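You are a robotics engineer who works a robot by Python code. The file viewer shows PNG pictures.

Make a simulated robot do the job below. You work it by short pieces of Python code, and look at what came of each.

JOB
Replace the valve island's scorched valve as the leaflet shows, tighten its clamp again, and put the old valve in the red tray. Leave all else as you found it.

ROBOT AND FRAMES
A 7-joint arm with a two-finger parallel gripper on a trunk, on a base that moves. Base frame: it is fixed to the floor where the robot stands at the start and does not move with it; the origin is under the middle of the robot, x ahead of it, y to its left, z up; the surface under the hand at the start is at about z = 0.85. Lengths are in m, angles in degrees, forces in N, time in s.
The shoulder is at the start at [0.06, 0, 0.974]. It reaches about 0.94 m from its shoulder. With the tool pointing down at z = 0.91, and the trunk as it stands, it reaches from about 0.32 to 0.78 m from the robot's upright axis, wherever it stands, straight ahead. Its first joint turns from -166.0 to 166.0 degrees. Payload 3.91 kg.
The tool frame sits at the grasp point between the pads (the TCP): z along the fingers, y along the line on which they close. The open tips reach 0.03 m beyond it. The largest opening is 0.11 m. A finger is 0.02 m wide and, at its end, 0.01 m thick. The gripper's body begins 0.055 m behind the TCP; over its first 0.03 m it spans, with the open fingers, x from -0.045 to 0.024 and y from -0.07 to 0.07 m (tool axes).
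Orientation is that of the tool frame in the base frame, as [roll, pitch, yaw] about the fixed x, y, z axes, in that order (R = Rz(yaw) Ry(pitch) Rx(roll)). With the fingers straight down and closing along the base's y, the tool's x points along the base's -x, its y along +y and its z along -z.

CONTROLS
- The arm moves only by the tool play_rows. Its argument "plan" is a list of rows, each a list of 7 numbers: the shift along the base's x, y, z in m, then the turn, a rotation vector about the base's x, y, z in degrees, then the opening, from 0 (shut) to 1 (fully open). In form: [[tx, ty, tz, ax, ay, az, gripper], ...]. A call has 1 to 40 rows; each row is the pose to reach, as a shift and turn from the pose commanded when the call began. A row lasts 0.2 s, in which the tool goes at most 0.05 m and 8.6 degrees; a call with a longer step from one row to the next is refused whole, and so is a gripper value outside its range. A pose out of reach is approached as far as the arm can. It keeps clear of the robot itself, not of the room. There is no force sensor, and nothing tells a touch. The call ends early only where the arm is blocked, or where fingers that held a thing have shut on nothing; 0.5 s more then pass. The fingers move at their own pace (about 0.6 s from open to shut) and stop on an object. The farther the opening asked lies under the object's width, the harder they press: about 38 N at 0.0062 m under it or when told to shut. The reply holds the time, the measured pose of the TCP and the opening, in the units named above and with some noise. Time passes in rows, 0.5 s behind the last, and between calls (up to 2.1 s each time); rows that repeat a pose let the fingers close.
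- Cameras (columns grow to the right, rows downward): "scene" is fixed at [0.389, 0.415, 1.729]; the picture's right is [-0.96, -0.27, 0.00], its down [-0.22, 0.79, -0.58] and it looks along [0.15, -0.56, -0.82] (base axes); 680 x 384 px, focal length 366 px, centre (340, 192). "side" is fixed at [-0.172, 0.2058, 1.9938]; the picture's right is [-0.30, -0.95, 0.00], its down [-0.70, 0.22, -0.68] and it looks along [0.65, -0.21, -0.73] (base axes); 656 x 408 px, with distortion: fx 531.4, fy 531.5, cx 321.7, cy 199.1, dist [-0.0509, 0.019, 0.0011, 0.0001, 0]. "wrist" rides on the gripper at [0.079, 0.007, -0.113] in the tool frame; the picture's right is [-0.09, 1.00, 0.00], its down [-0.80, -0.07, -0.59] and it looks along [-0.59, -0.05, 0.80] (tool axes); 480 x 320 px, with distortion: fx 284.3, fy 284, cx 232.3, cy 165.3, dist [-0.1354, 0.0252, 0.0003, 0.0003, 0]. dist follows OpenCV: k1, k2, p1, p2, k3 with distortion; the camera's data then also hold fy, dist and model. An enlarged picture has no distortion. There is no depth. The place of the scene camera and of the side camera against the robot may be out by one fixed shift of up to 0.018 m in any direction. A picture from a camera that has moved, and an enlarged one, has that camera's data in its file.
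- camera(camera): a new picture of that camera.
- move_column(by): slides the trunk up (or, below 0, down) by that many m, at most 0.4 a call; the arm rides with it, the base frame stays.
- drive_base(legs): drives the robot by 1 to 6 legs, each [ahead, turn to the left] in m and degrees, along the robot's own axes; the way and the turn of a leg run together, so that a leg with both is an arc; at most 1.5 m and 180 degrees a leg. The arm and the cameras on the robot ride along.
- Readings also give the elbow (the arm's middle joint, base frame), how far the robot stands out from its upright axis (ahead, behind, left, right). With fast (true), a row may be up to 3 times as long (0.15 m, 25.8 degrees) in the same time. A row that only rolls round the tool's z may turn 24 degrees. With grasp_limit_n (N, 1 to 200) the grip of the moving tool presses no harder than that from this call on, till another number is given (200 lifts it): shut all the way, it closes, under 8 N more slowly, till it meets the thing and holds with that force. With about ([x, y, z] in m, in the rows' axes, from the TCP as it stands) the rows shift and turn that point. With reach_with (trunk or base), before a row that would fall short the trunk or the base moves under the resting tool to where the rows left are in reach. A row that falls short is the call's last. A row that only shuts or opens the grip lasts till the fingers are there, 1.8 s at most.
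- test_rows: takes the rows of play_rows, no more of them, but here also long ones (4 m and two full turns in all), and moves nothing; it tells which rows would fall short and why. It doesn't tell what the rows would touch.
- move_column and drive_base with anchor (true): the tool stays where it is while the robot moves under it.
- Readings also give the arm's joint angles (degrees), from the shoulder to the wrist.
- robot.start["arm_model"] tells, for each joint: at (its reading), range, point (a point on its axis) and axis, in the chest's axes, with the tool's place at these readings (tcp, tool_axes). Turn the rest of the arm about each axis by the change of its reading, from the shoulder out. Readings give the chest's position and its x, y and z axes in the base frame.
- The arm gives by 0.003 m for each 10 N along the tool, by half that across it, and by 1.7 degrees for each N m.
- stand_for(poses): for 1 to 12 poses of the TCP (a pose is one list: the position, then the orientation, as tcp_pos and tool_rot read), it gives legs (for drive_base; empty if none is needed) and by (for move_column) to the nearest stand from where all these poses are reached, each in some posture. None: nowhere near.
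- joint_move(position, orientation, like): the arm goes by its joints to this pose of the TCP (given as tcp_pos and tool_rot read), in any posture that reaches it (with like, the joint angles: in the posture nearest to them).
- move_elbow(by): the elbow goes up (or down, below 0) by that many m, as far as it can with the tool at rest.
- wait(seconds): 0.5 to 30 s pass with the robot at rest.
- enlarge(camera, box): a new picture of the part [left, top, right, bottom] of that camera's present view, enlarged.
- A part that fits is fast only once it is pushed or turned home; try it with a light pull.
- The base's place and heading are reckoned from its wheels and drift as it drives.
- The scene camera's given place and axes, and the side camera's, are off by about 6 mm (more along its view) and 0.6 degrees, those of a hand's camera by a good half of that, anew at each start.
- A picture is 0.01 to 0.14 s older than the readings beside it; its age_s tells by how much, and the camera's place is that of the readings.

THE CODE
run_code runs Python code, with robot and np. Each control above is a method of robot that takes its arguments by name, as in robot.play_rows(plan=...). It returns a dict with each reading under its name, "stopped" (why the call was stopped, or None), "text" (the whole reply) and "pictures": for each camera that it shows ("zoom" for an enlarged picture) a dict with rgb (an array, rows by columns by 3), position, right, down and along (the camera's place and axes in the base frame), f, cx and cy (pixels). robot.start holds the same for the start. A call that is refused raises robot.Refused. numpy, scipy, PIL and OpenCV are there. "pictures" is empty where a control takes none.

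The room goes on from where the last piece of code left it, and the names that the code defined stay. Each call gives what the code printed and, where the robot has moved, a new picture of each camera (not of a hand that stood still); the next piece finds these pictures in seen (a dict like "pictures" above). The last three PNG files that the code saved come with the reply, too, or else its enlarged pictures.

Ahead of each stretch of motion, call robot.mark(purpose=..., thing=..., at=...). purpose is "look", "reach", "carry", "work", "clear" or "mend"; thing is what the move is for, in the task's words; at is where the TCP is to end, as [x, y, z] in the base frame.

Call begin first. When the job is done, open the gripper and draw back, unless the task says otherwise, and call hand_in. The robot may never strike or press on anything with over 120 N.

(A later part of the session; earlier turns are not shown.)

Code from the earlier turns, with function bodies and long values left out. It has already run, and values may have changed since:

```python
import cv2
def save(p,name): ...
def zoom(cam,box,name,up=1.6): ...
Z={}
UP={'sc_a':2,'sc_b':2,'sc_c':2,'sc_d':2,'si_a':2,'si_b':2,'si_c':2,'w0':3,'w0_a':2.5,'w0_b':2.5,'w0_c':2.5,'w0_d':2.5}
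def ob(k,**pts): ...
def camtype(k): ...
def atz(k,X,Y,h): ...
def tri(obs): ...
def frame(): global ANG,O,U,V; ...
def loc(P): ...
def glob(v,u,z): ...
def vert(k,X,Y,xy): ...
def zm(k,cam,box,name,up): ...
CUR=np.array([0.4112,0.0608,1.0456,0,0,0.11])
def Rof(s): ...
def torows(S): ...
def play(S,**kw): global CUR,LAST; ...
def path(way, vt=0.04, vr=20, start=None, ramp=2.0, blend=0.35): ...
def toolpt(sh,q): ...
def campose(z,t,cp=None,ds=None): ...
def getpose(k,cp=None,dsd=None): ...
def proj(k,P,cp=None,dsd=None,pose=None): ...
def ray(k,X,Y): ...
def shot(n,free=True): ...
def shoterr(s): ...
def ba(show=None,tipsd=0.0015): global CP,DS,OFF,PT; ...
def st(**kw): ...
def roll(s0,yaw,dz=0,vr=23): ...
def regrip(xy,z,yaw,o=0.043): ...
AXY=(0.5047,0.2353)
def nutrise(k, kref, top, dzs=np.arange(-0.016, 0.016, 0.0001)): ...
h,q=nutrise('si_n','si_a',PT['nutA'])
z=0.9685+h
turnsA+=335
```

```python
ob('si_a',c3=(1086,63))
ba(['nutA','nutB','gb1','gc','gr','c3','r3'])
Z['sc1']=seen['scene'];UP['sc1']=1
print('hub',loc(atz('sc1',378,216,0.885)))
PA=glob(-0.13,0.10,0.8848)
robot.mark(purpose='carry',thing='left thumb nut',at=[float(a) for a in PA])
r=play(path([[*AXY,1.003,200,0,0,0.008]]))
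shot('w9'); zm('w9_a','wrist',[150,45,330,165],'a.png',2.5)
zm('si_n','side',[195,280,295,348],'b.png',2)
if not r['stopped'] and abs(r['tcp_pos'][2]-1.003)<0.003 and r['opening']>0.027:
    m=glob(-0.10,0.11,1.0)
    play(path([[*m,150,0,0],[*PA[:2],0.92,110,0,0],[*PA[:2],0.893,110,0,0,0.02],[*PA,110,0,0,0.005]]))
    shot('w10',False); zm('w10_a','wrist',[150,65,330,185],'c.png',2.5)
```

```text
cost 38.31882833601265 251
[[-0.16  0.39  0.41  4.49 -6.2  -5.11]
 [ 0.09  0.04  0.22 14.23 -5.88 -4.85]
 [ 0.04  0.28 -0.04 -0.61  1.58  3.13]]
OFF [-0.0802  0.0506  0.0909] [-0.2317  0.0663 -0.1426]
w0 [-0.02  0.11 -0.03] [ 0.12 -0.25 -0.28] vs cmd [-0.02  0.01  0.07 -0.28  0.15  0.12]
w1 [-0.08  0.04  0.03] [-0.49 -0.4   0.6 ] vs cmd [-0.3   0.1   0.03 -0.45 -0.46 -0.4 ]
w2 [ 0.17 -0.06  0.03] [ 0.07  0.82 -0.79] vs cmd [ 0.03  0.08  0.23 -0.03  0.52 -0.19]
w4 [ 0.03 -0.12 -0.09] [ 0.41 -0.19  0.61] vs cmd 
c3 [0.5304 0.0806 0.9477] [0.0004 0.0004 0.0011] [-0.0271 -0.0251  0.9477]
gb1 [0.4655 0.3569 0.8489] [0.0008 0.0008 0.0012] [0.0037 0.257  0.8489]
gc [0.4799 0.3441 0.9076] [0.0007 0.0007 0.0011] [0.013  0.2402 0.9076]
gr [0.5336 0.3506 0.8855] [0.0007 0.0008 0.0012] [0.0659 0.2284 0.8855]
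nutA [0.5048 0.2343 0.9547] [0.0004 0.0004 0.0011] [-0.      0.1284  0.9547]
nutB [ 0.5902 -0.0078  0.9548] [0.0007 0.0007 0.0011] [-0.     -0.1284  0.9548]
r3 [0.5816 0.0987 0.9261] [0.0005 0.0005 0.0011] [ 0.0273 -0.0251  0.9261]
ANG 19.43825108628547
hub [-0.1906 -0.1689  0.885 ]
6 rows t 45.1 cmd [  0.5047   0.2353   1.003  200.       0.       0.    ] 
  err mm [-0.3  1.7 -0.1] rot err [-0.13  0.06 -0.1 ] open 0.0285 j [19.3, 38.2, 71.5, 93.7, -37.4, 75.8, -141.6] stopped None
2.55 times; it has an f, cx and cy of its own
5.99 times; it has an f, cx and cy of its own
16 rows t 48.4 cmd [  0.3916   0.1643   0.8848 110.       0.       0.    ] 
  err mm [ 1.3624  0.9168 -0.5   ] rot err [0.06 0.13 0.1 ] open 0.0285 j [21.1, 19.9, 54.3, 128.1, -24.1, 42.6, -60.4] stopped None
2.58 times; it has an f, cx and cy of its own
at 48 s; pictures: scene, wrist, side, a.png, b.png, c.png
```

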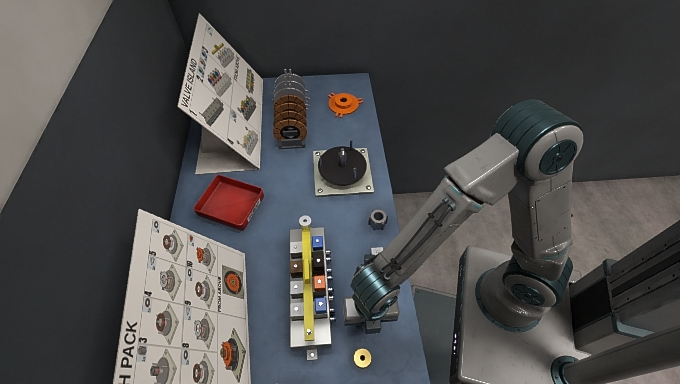

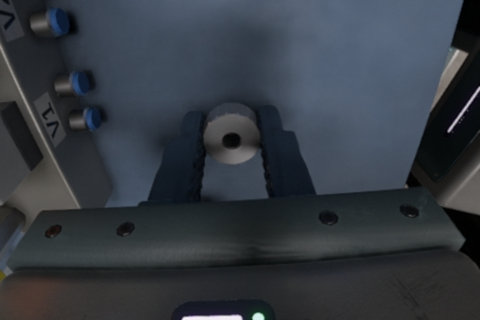

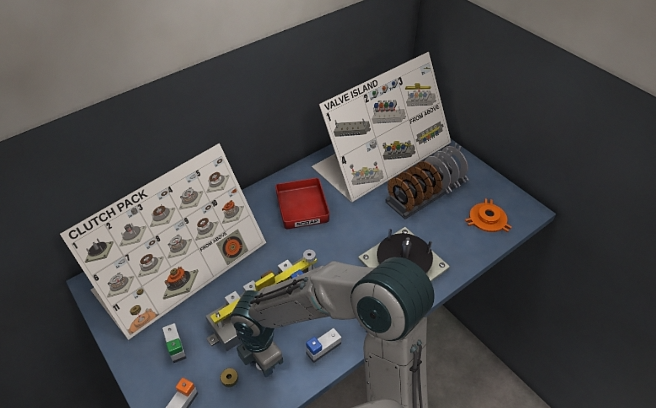

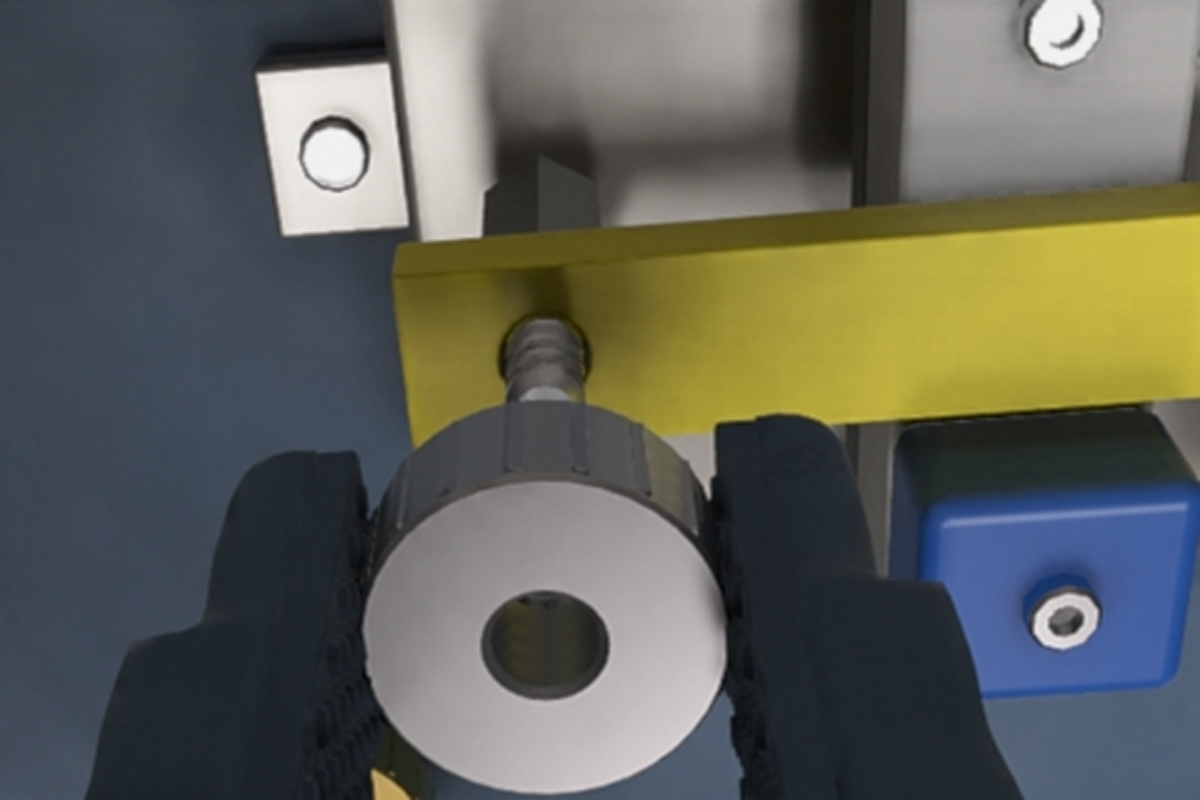

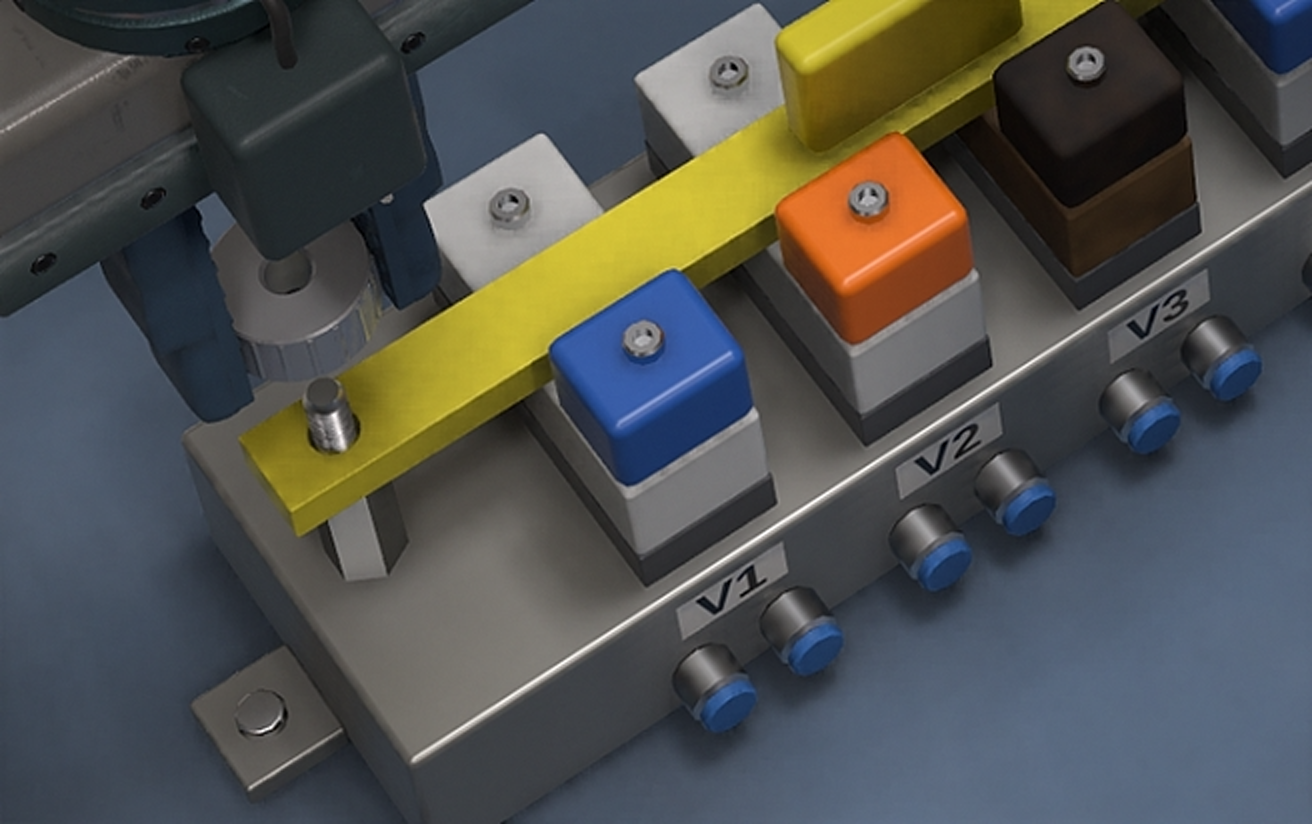

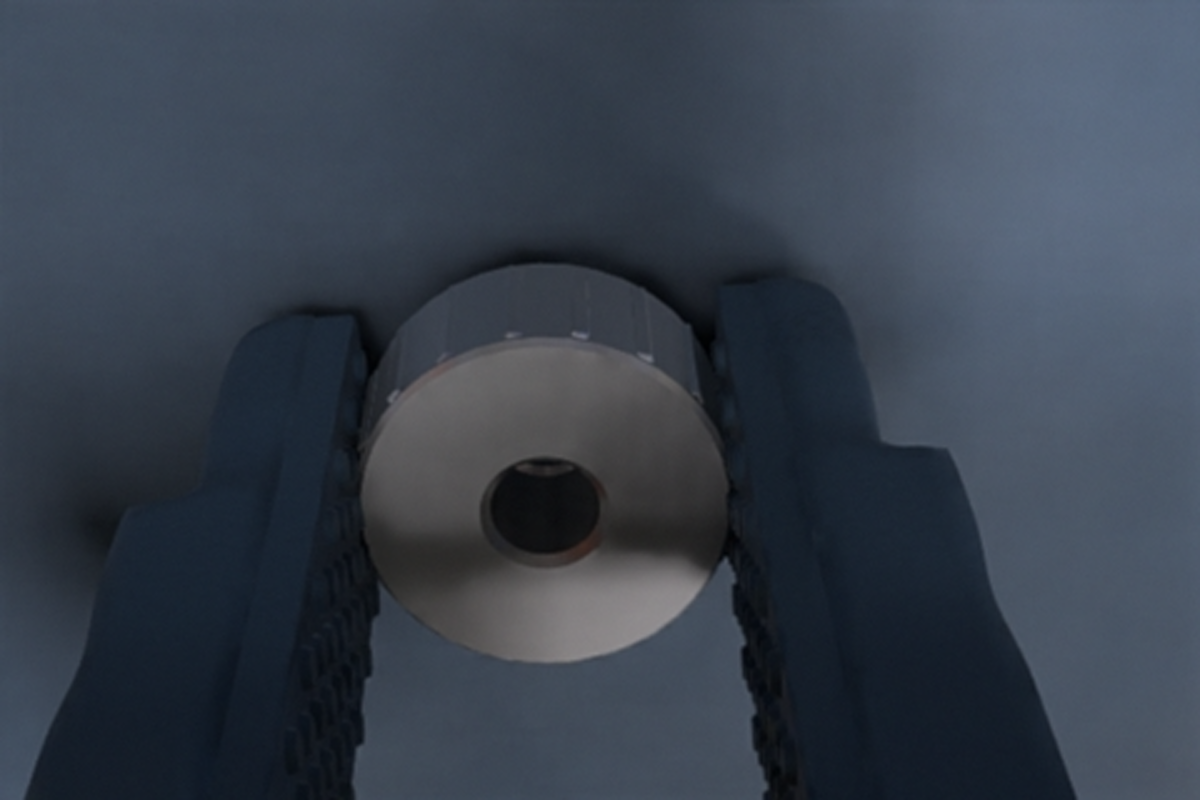

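```python
robot.mark(purpose='clear',thing='left thumb nut',at=[float(PA[0]),float(PA[1]),0.93])
play([st(o=0.046)])
shot('w11'); zm('w11_a','wrist',[150,65,330,185],'a.png',2.5)
BXY=(0.5901,-0.0073)
robot.mark(purpose='reach',thing='right thumb nut of the clamp',at=[*BXY,0.9685])
S=path([[*PA[:2],0.915,100,0,0.046,0.02],[*glob(-0.095,0.03,1.012),20,0,0.046],[*glob(-0.005,-0.12,1.022),-140,0,0.046],[*BXY,0.998,-160,0,0.046,0.02]])
play(S)
shot('w12'); zm('w12_a','wrist',[150,45,330,165],'b.png',2.5); zm('w12_b','wrist',[0,10,220,190],'c.png',2.5)
print(proj('w12_a',PT['nutB']))
```

```text
1 rows t 49.0 cmd [  0.3916   0.1643   0.8848 110.       0.       0.046 ] 
  err mm [ 1.3624  0.9168 -0.5   ] rot err [0.06 0.13 0.1 ] open 0.0454 j [21.1, 19.9, 54.3, 128.1, -24.1, 42.6, -60.4] stopped None
2.58 times; it has an f, cx and cy of its own
35 rows t 56.5 cmd [   0.5901   -0.0073    0.998  -160.        0.        0.046 ] 
  err mm [-0.2 -1.   0.1] rot err [0.12 0.26 0.2 ] open 0.0454 j [7.1, 25.0, 8.5, 87.9, -3.7, 67.6, 161.9] stopped None
2.55 times; it has an f, cx and cy of its own
1.55 times; it has an f, cx and cy of its own
[546.2189 467.6398]
at 56 s; pictures: scene, wrist, side, a.png, b.png, c.png
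```

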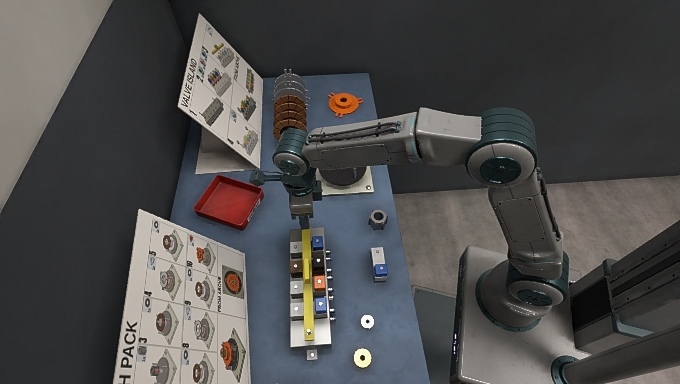

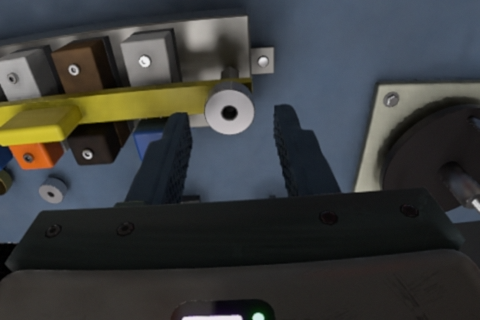

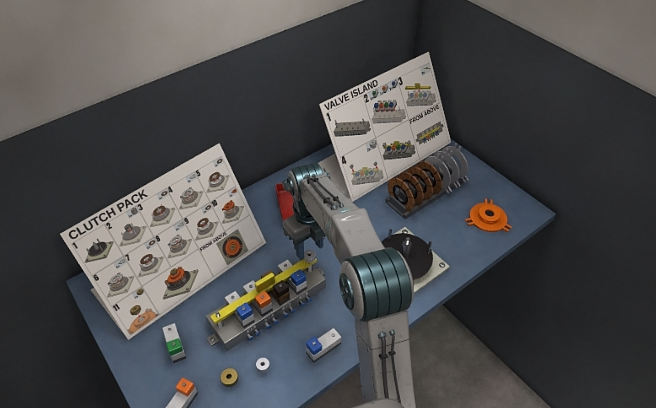

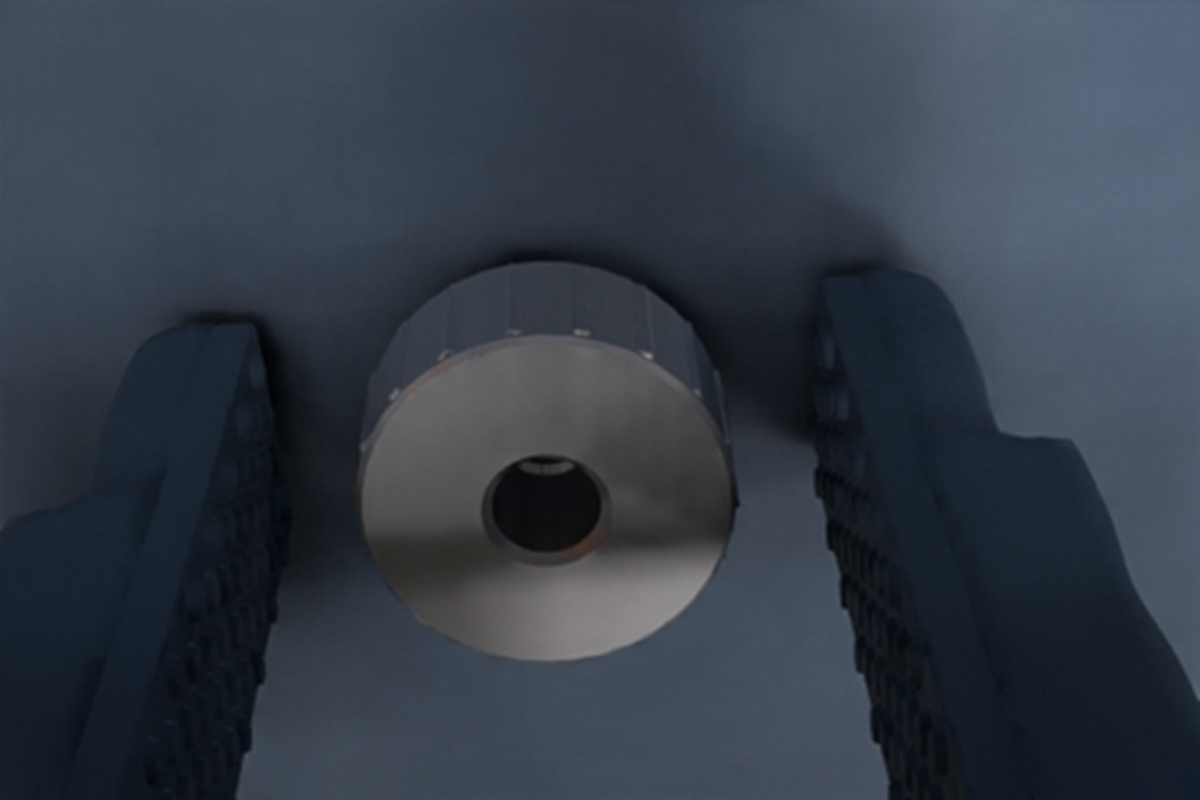

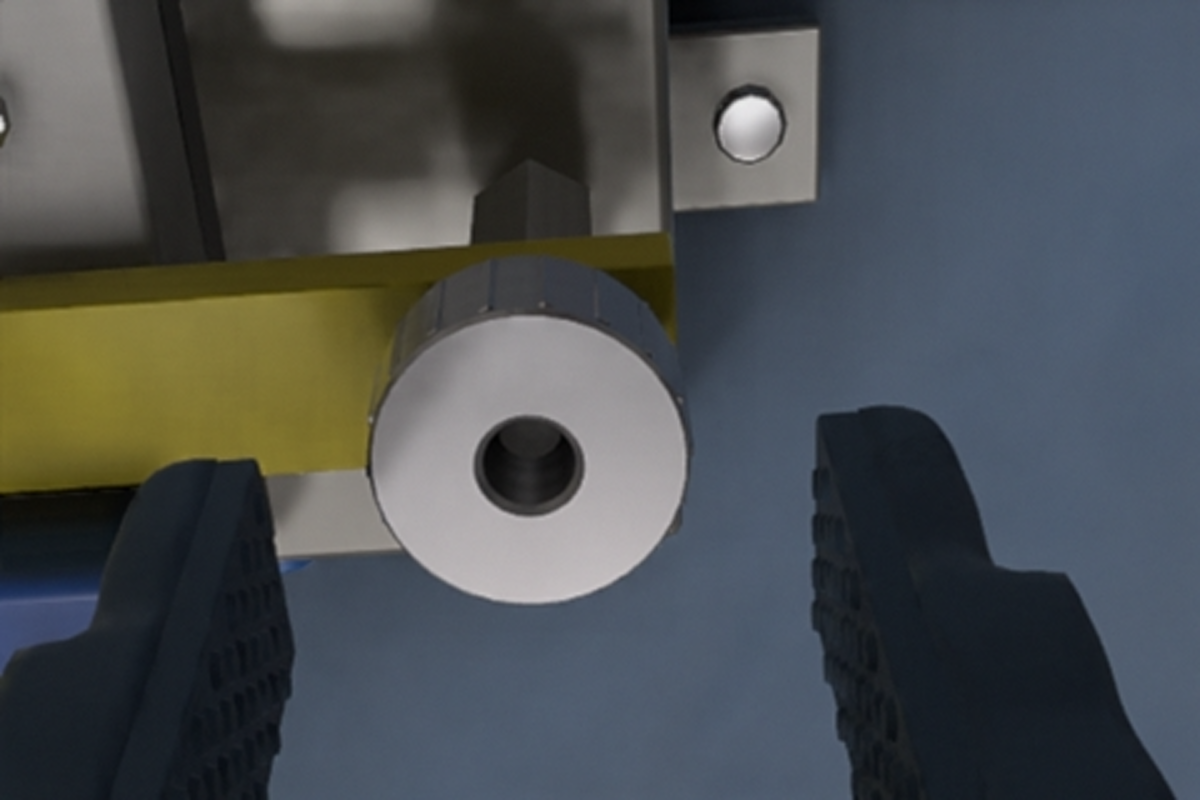

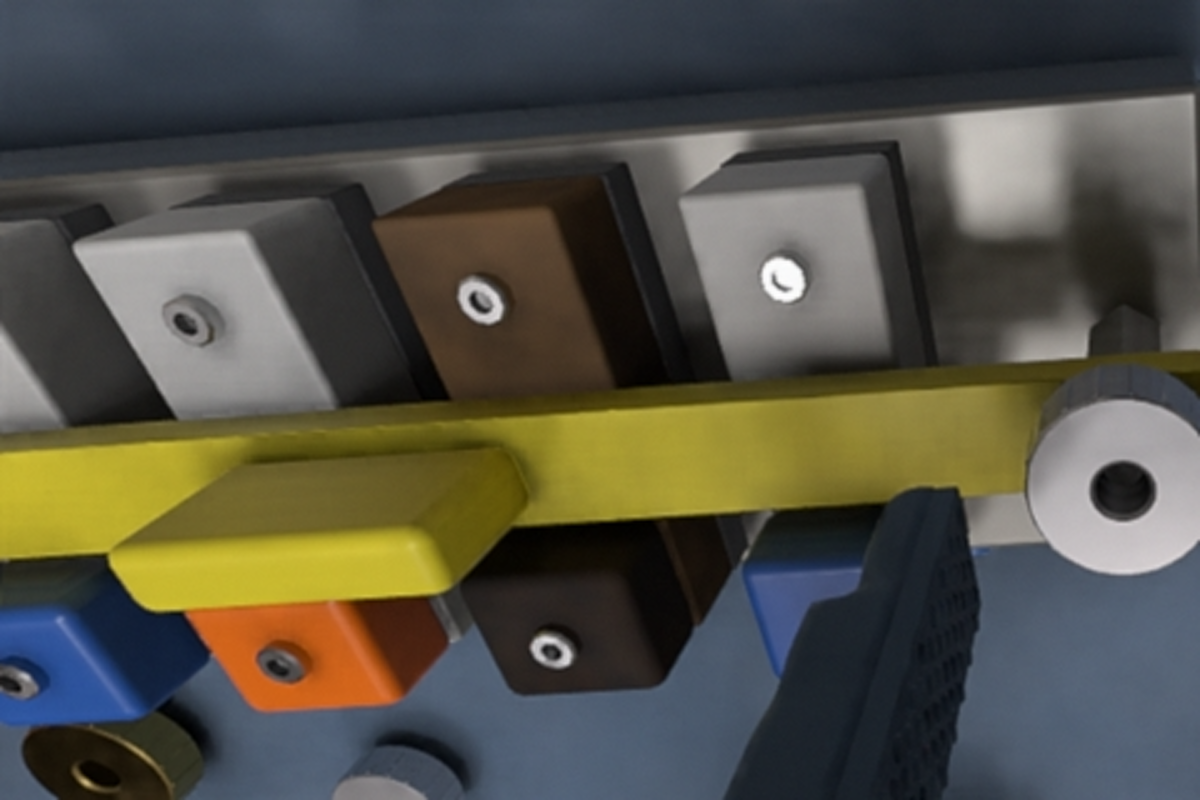

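```python
ob('w12_a',nutB=(530,466))
ob('w12_b',r2=(187,322),r3=(481,300),r4=(783,279),c1=(13,682),c2=(278,666),c3=(552,650),brass=(97,775))
ob('w9_a',tab=(335,154),r1=(1064,30),c1=(1066,620))
ba(['nutA','nutB','gb1','gc','gr','c3','r3'])
zm('sc_e','scene',[330,290,400,354],'a.png',2)
zm('si_e','side',[195,320,295,388],'b.png',2)
```

```text
cost 61.57648627024435 297
[[ -0.19   0.33   0.24   5.    -8.35 -10.27]
 [  0.05  -0.07   0.07  19.13  -8.02 -11.31]
 [ -0.     0.36  -0.26  -0.46   1.57   4.5 ]]
OFF [-0.0438  0.0834  0.0944] [-0.2043  0.1768 -0.125 ]
w0 [ 0.03  0.13 -0.06] [ 0.24  0.01 -0.4 ] vs cmd [ 0.03  0.03  0.04 -0.16  0.41  0.  ]
w1 [-0.09  0.09 -0.02] [-0.76 -0.34  0.64] vs cmd [-0.31  0.15 -0.02 -0.72 -0.39 -0.36]
w12 [-0.06 -0.04  0.09] [ 0.02  0.59 -0.11] vs cmd [ 0.06  0.22  0.29 -0.18 -0.41 -0.01]
w2 [ 0.15 -0.02 -0.02] [-0.29  0.91 -0.58] vs cmd [ 0.01  0.12  0.18 -0.39  0.61  0.02]
w4 [-0.01 -0.13 -0.12] [ 0.2  -0.27  0.82] vs cmd 
w9 [ 0.1  -0.11  0.15] [ 0.67 -0.98 -0.21] vs cmd [-0.03 -0.05  0.05  0.37  0.72 -0.31]
c3 [0.5301 0.0814 0.9478] [0.0003 0.0003 0.001 ] [-0.0269 -0.0249  0.9478]
gb1 [0.4648 0.3555 0.8497] [0.0005 0.0005 0.0011] [0.0036 0.2553 0.8497]
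gc [0.4791 0.3429 0.908 ] [0.0004 0.0004 0.001 ] [0.0129 0.2386 0.908 ]
gr [0.5324 0.3495 0.8861] [0.0005 0.0005 0.0011] [0.0653 0.2269 0.8861]
nutA [0.5042 0.234  0.9548] [0.0003 0.0003 0.001 ] [-0.      0.1275  0.9548]
nutB [ 0.5898 -0.0062  0.9548] [0.0004 0.0004 0.001 ] [ 0.     -0.1275  0.9548]
r3 [0.5809 0.0995 0.9262] [0.0003 0.0003 0.001 ] [ 0.0271 -0.0249  0.9262]
ANG 19.606269407540825
6.00 times; it has an f, cx and cy of its own
5.95 times; it has an f, cx and cy of its own
at 56 s; pictures: a.png, b.png
```

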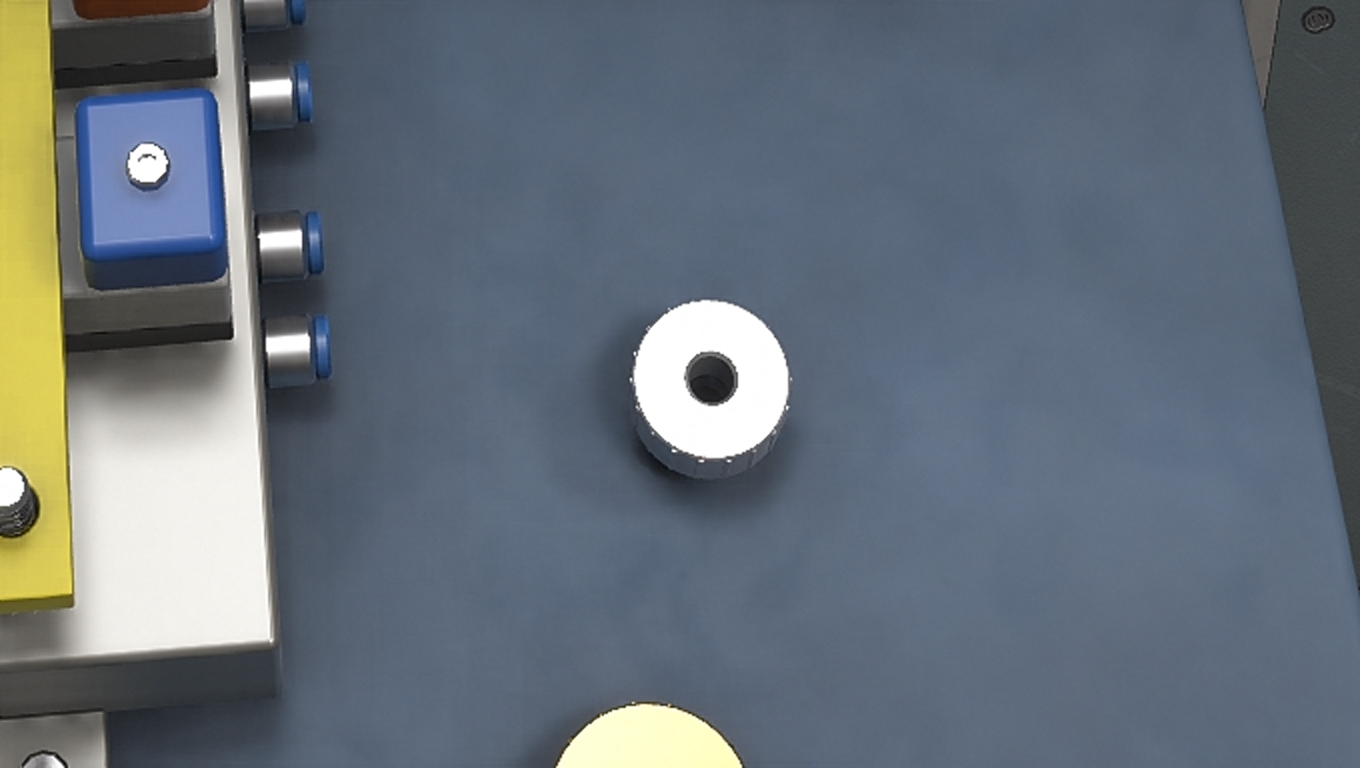

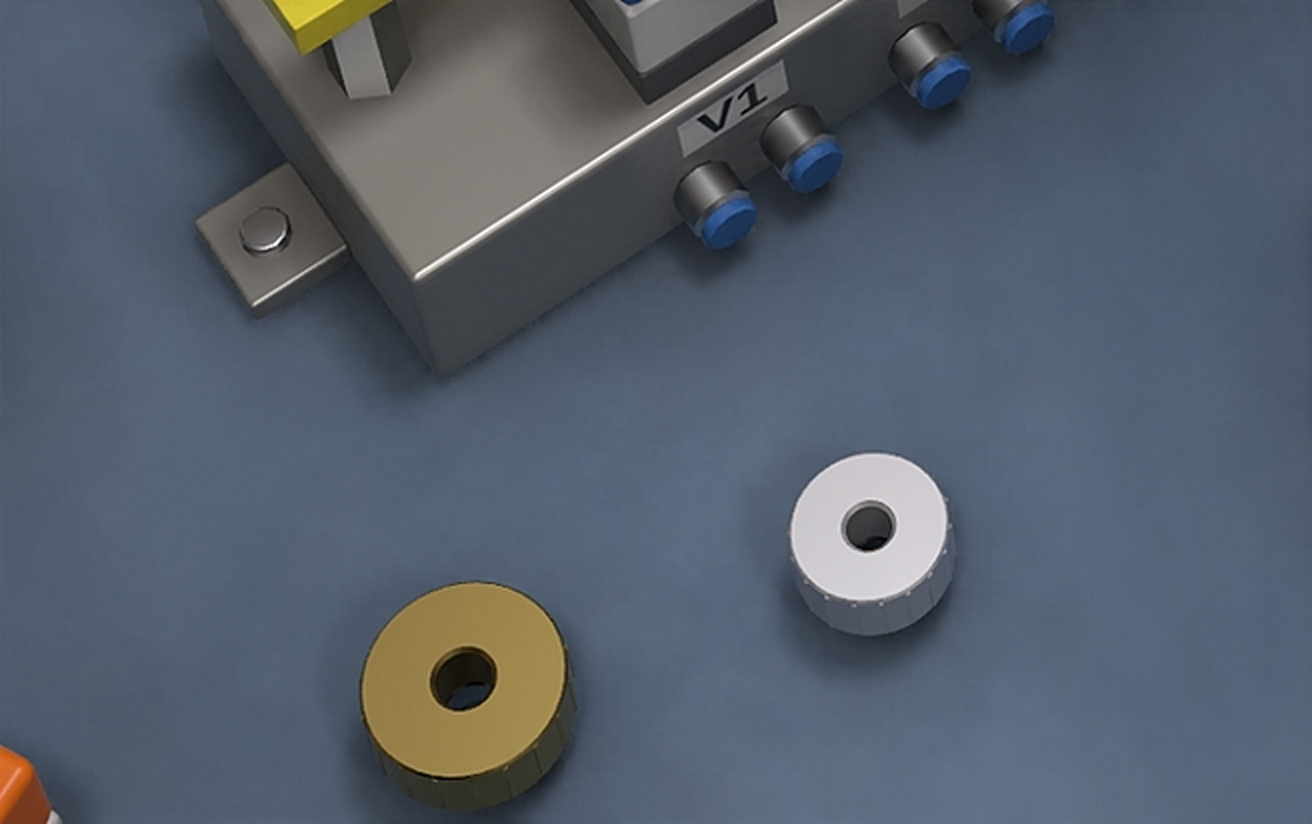

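```python
ob('sc_e',nA2=(711.5,378));ob('si_e',nA2=(868.5,526.5));ob('w11_a',nA2=(546,509))
BXY=(0.5899,-0.0061)
robot.mark(purpose='reach',thing='right thumb nut of the clamp',at=[*BXY,0.9685])
S=path([[*BXY,0.985,-163,0,0.044,0.015],[*BXY,0.9685,-163,0,0.042,0.015]])
g=S[-1].copy();g[5]=0
r=play(np.vstack([S,[g]]))
shot('w13',False);zm('w13_a','wrist',[150,65,330,185],'a.png',2.5)
S=roll(CUR,202,0.0013)
t=robot.test_rows(plan=torows(S))['text'];print(t)
if 0.027<r['opening']<0.031 and 'every' in t:
    robot.mark(purpose='work',thing='right thumb nut: unscrew',at=[*BXY,0.9698])
    r=play(S);turnsB=365
    shot('w14',False);zm('w14_a','wrist',[150,65,330,185],'b.png',2.5);print(r['text'])
```

```text
5 rows t 58.0 cmd [   0.5899   -0.0061    0.9685 -163.        0.        0.    ] 
  err mm [-0.2  0.5  0. ] rot err [-0.28  0.23  0.  ] open 0.0286 j [6.0, 26.4, 7.3, 90.8, -3.8, 63.2, 165.3] stopped None
2.58 times; it has an f, cx and cy of its own
every row is in reach
18 rows t 62.0 cmd [  0.5899  -0.0061   0.9698 202.       0.       0.    ] 
  err mm [-0.6 -0.1 -1.3] rot err [-0.13  0.06 -0.2 ] open 0.0286 j [47.5, 55.9, 84.4, 91.0, -55.9, 84.8, -161.6] stopped None
2.58 times; it has an f, cx and cy of its own
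time: 62.0
tcp_pos: [0.5893, -0.0062, 0.9685]
tool_rot: [179.9, 0.1, 21.8]
opening: 0.0286
joint angles: [47.5, 55.9, 84.4, 91.0, -55.9, 84.8, -161.6]
elbow: [0.3036, -0.2078, 1.1865]
joints allow a turn about the tool's z of: [360.0, -20.0]
trunk travel left (down, up): [-0.419, 0.191]
robot x, y, heading: [0.0009, -0.0013, 0.2]
stands out: [0.69, 0.25, 0.258, 0.293]
chest position: [-0.0002, 0.0005, 0.9747]
chest axes: [[1.0, -0.0003, -0.0001], [0.0003, 1.0, -0.0001], [0.0001, 0.0001, 1.0]]
at 62 s; pictures: scene, wrist, side, a.png, b.png
```

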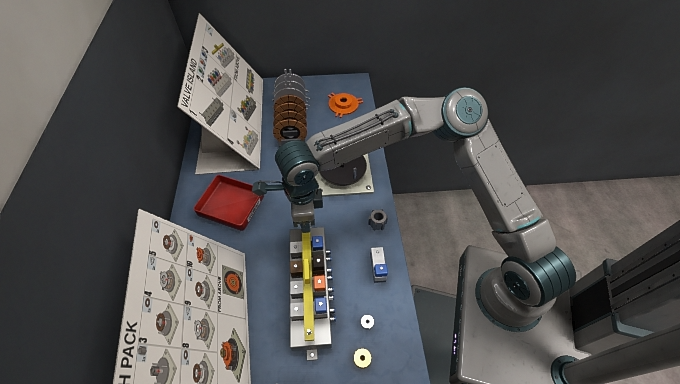

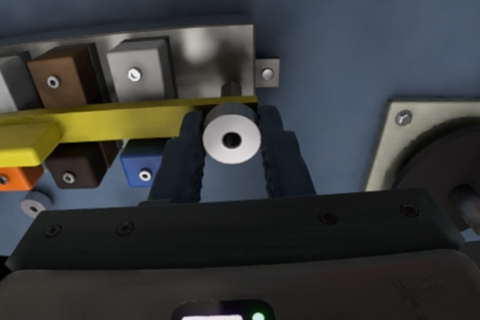

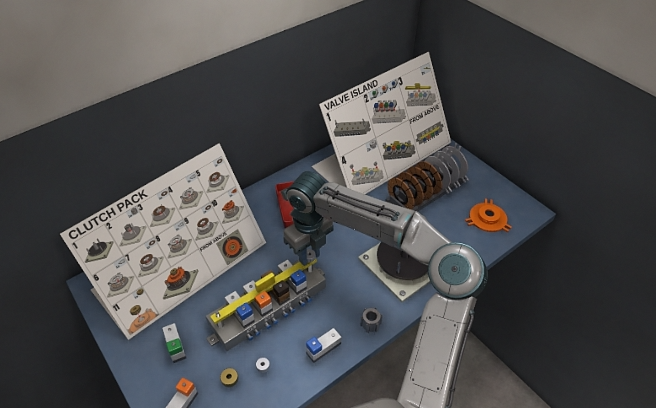

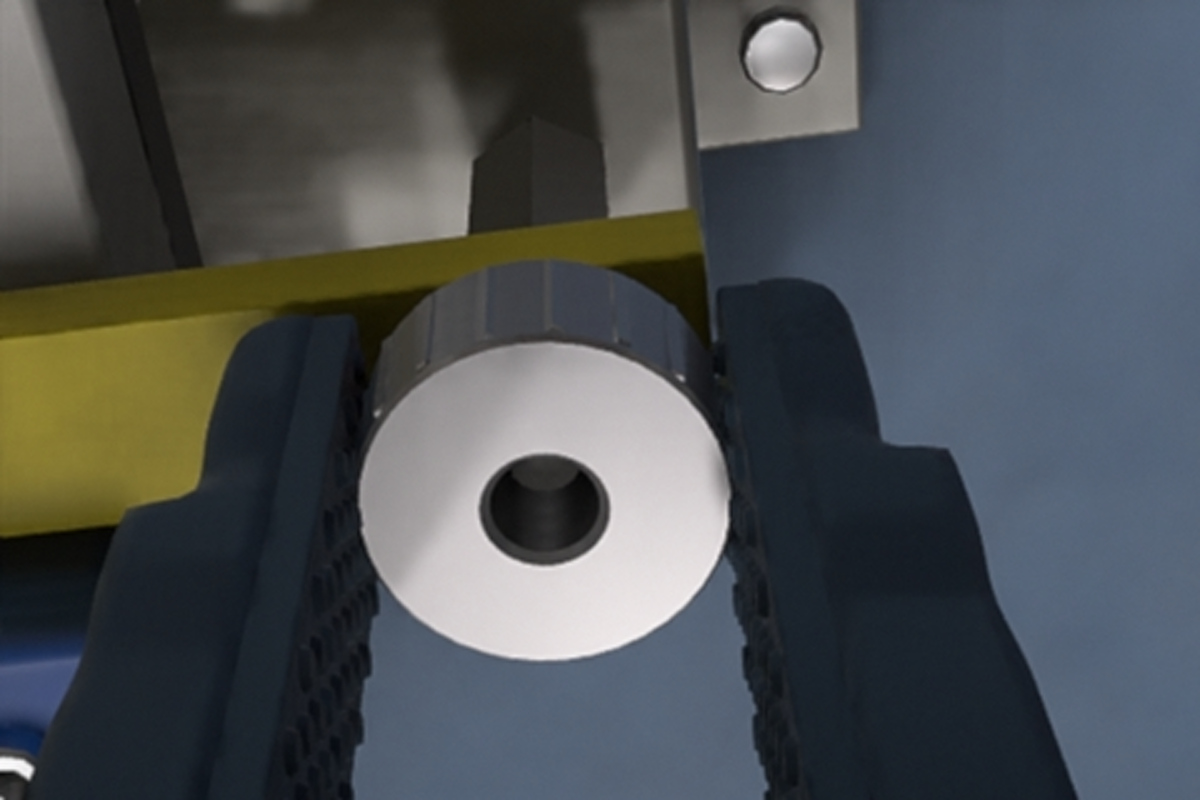

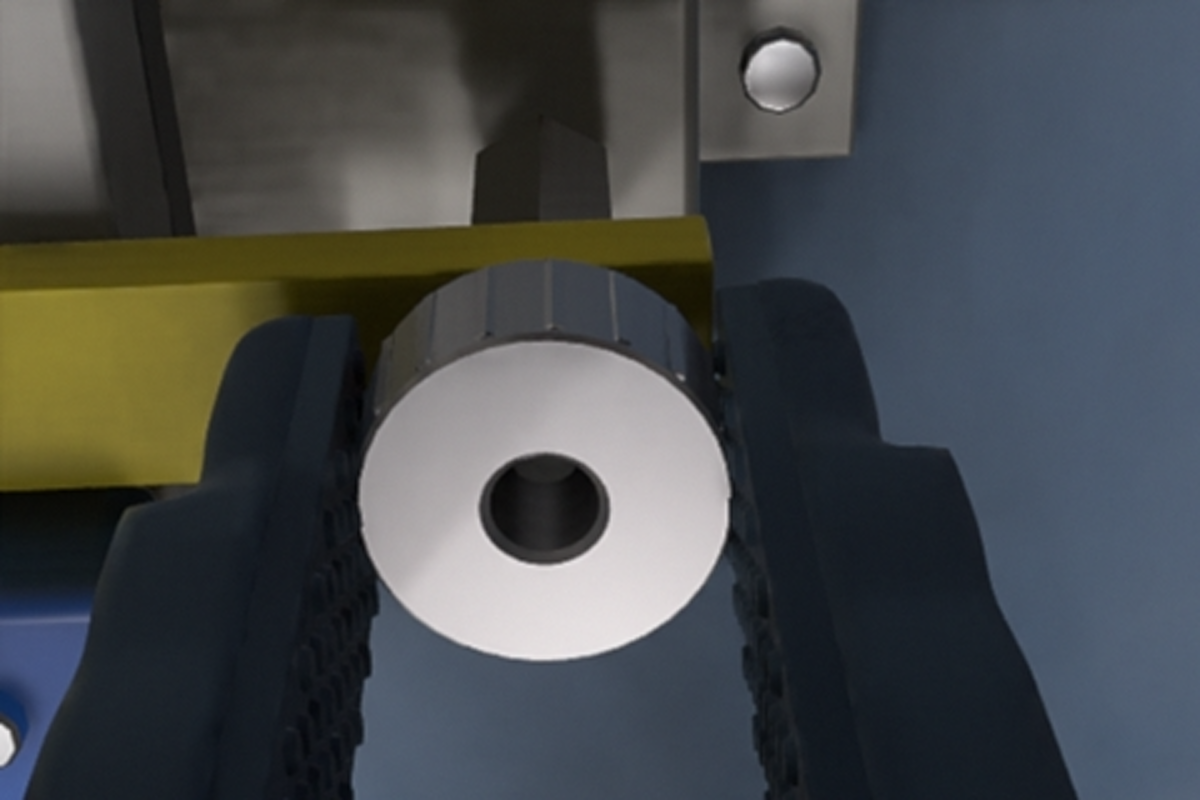

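```python
BXY=(0.5897,-0.006)
for i in range(3):
    z=0.9685+0.0013*turnsB/360; dz=[0.0013,0.004,0.005][i]
    robot.mark(purpose='work',thing='right thumb nut: unscrew',at=[*BXY,z+dz])
    r=regrip(BXY,z,-163)
    if r['stopped'] or not 0.027<r['opening']<0.031: break
    z0=r['tcp_pos'][2]
    r=play(roll(CUR,202,dz)); turnsB+=365
    print('rise',r['tcp_pos'][2]-z0,turnsB)
    zm('w15_a','wrist',[120,65,300,185],'abc'[i]+'.png',2.5)
    if r['stopped'] or r['tcp_pos'][2]-z0>0.003: break
```

```text
20 rows t 66.9 cmd [   0.5897   -0.006     0.9698 -163.        0.        0.    ] 
  err mm [-0.2     0.6    -0.5181] rot err [-0.03  0.1  -0.1 ] open 0.0283 j [6.7, 26.2, 8.2, 90.8, -4.0, 63.4, 165.6] stopped None
18 rows t 70.9 cmd [  0.5897  -0.006    0.9711 202.       0.       0.    ] 
  err mm [-0.1    -0.2    -0.1181] rot err [0.09 0.04 0.2 ] open 0.0283 j [47.5, 55.5, 84.3, 90.7, -55.3, 85.0, -162.3] stopped None
rise 0.0016999999999999238 730
2.57 times; it has an f, cx and cy of its own
20 rows t 75.8 cmd [   0.5897   -0.006     0.9711 -163.        0.        0.    ] 
  err mm [-0.2    -0.2    -0.6361] rot err [ 0.13  0.25 -0.2 ] open 0.0283 j [7.2, 26.2, 8.8, 90.8, -4.1, 63.4, 165.7] stopped None
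18 rows t 79.9 cmd [  0.5897  -0.006    0.9751 202.       0.       0.    ] 
  err mm [-0.4    -0.1    -3.7361] rot err [-0.13  0.06  0.  ] open 0.0283 j [47.5, 55.1, 83.9, 90.7, -54.9, 84.7, -162.4] stopped None
rise 0.0009000000000000119 1095
2.57 times; it has an f, cx and cy of its own
20 rows t 84.5 cmd [   0.5897   -0.006     0.9725 -163.        0.        0.    ] 
  err mm [ 0.6     1.     -0.2542] rot err [ 0.1   0.03 -0.2 ] open 0.0283 j [6.7, 26.0, 8.2, 90.6, -3.9, 63.7, 165.6] stopped None
18 rows t 88.5 cmd [  0.5897  -0.006    0.9775 202.       0.       0.    ] 
  err mm [ 0.9     0.1    -0.6542] rot err [-0.05 -0.13  0.3 ] open 0.0283 j [47.5, 55.4, 84.9, 90.3, -55.5, 85.6, -162.5] stopped None
rise 0.0046000000000000485 1460
2.57 times; it has an f, cx and cy of its own
at 89 s; pictures: scene, wrist, side, a.png, b.png, c.png
```

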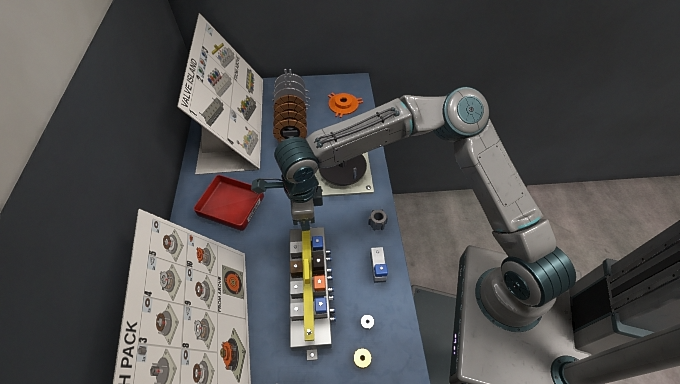

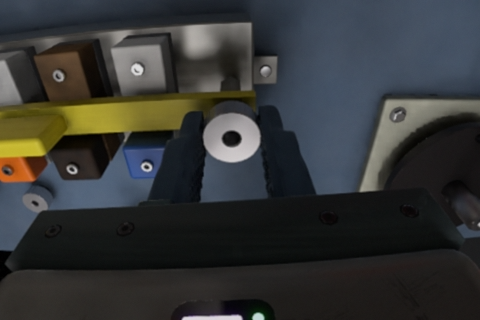

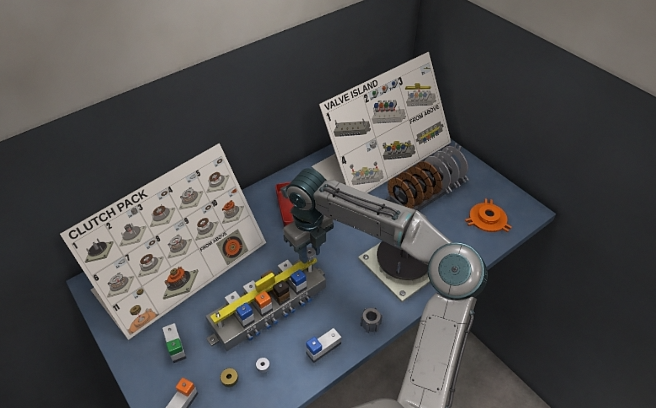

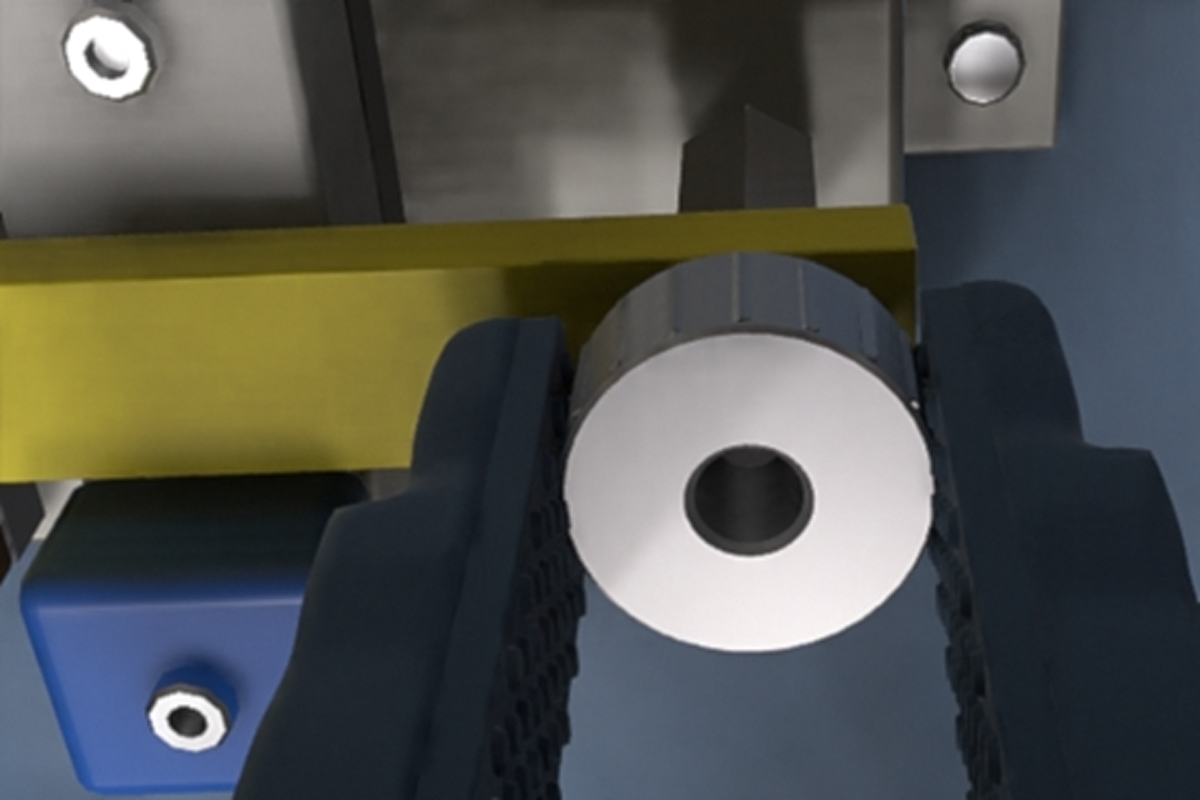

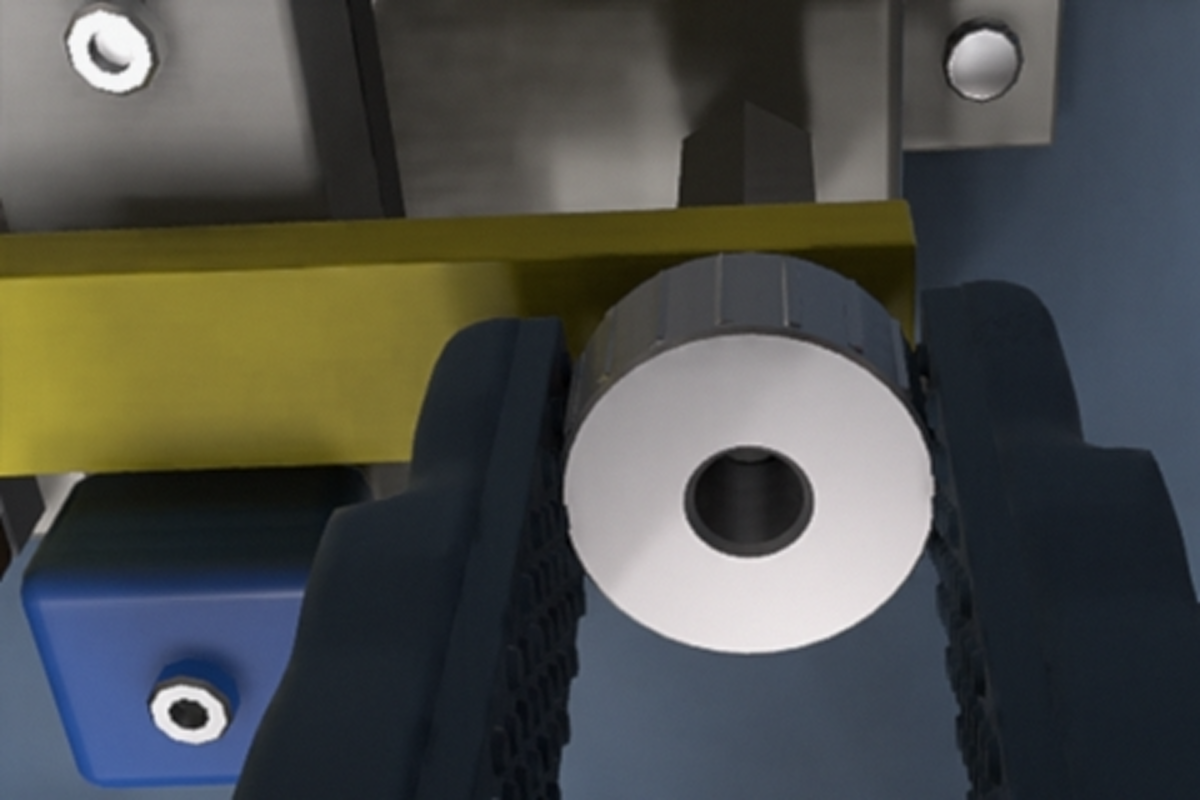

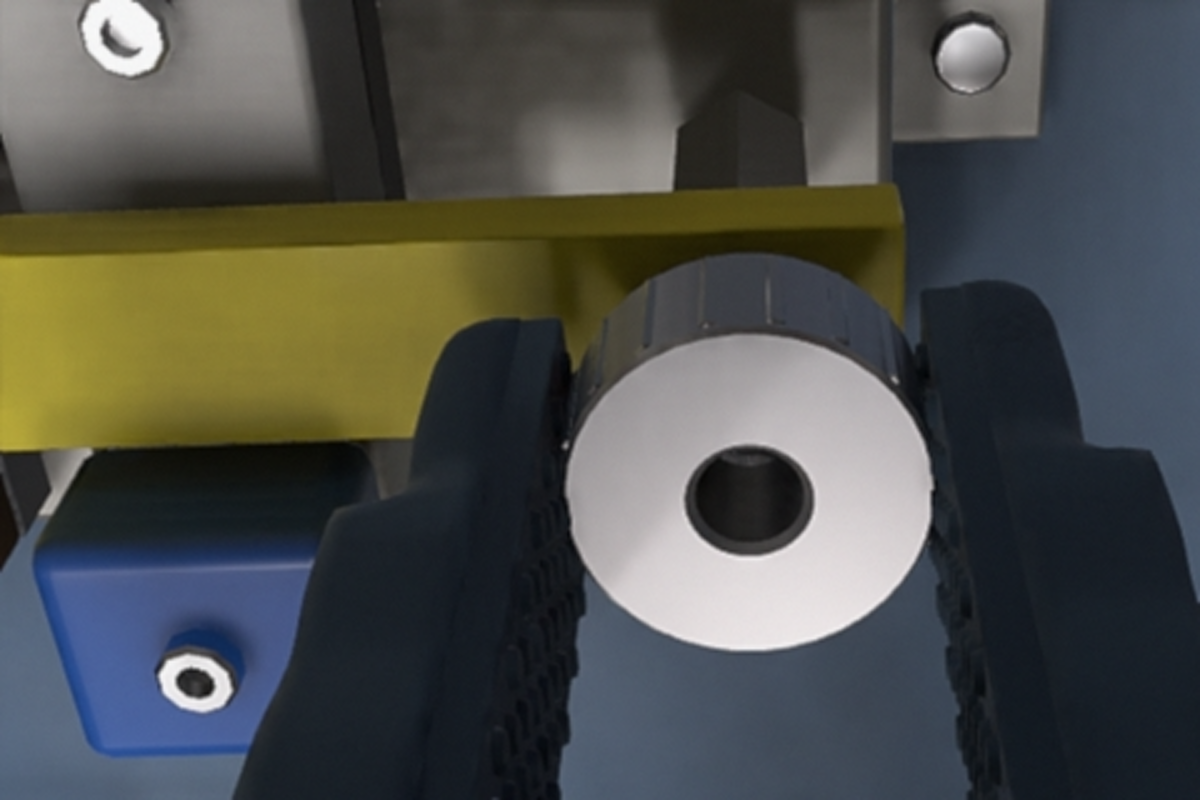

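```python
PB=glob(-0.125,-0.125,0.8848)
robot.mark(purpose='carry',thing='right thumb nut',at=[float(a) for a in PB])
r=play(path([[*BXY,1.003,202,0,0,0.008]]))
shot('w16'); zm('w16_a','wrist',[120,45,300,165],'a.png',2.5)
if not r['stopped'] and abs(r['tcp_pos'][2]-1.003)<0.003 and r['opening']>0.027:
    m=glob(-0.10,-0.126,1.0)
    play(path([[*m,150,0,0],[*PB[:2],0.92,110,0,0],[*PB[:2],0.893,110,0,0,0.02],[*PB,110,0,0,0.005]]))
    shot('w17',False); zm('w17_a','wrist',[150,65,330,185],'b.png',2.5)
    zm('sc_f','scene',[255,205,365,350],'c.png',2)
```

```text
6 rows t 89.9 cmd [  0.5897  -0.006    1.003  202.       0.       0.    ] 
  err mm [-0.7 -0.3 -0.5] rot err [-0.02 -0.22 -0.  ] open 0.0283 j [47.4, 53.6, 86.1, 88.0, -53.6, 88.0, -163.5] stopped None
2.54 times; it has an f, cx and cy of its own
16 rows t 93.6 cmd [  0.4712  -0.0458   0.8848 110.       0.       0.    ] 
  err mm [ 1.3885 -0.7941  1.4   ] rot err [ 0.03 -0.09  0.2 ] open 0.0283 j [60.8, 36.3, 69.5, 120.2, -43.2, 54.2, -77.1] stopped None
2.58 times; it has an f, cx and cy of its own
2.65 times; it has an f, cx and cy of its own
at 94 s; pictures: scene, wrist, side, a.png, b.png, c.png
```

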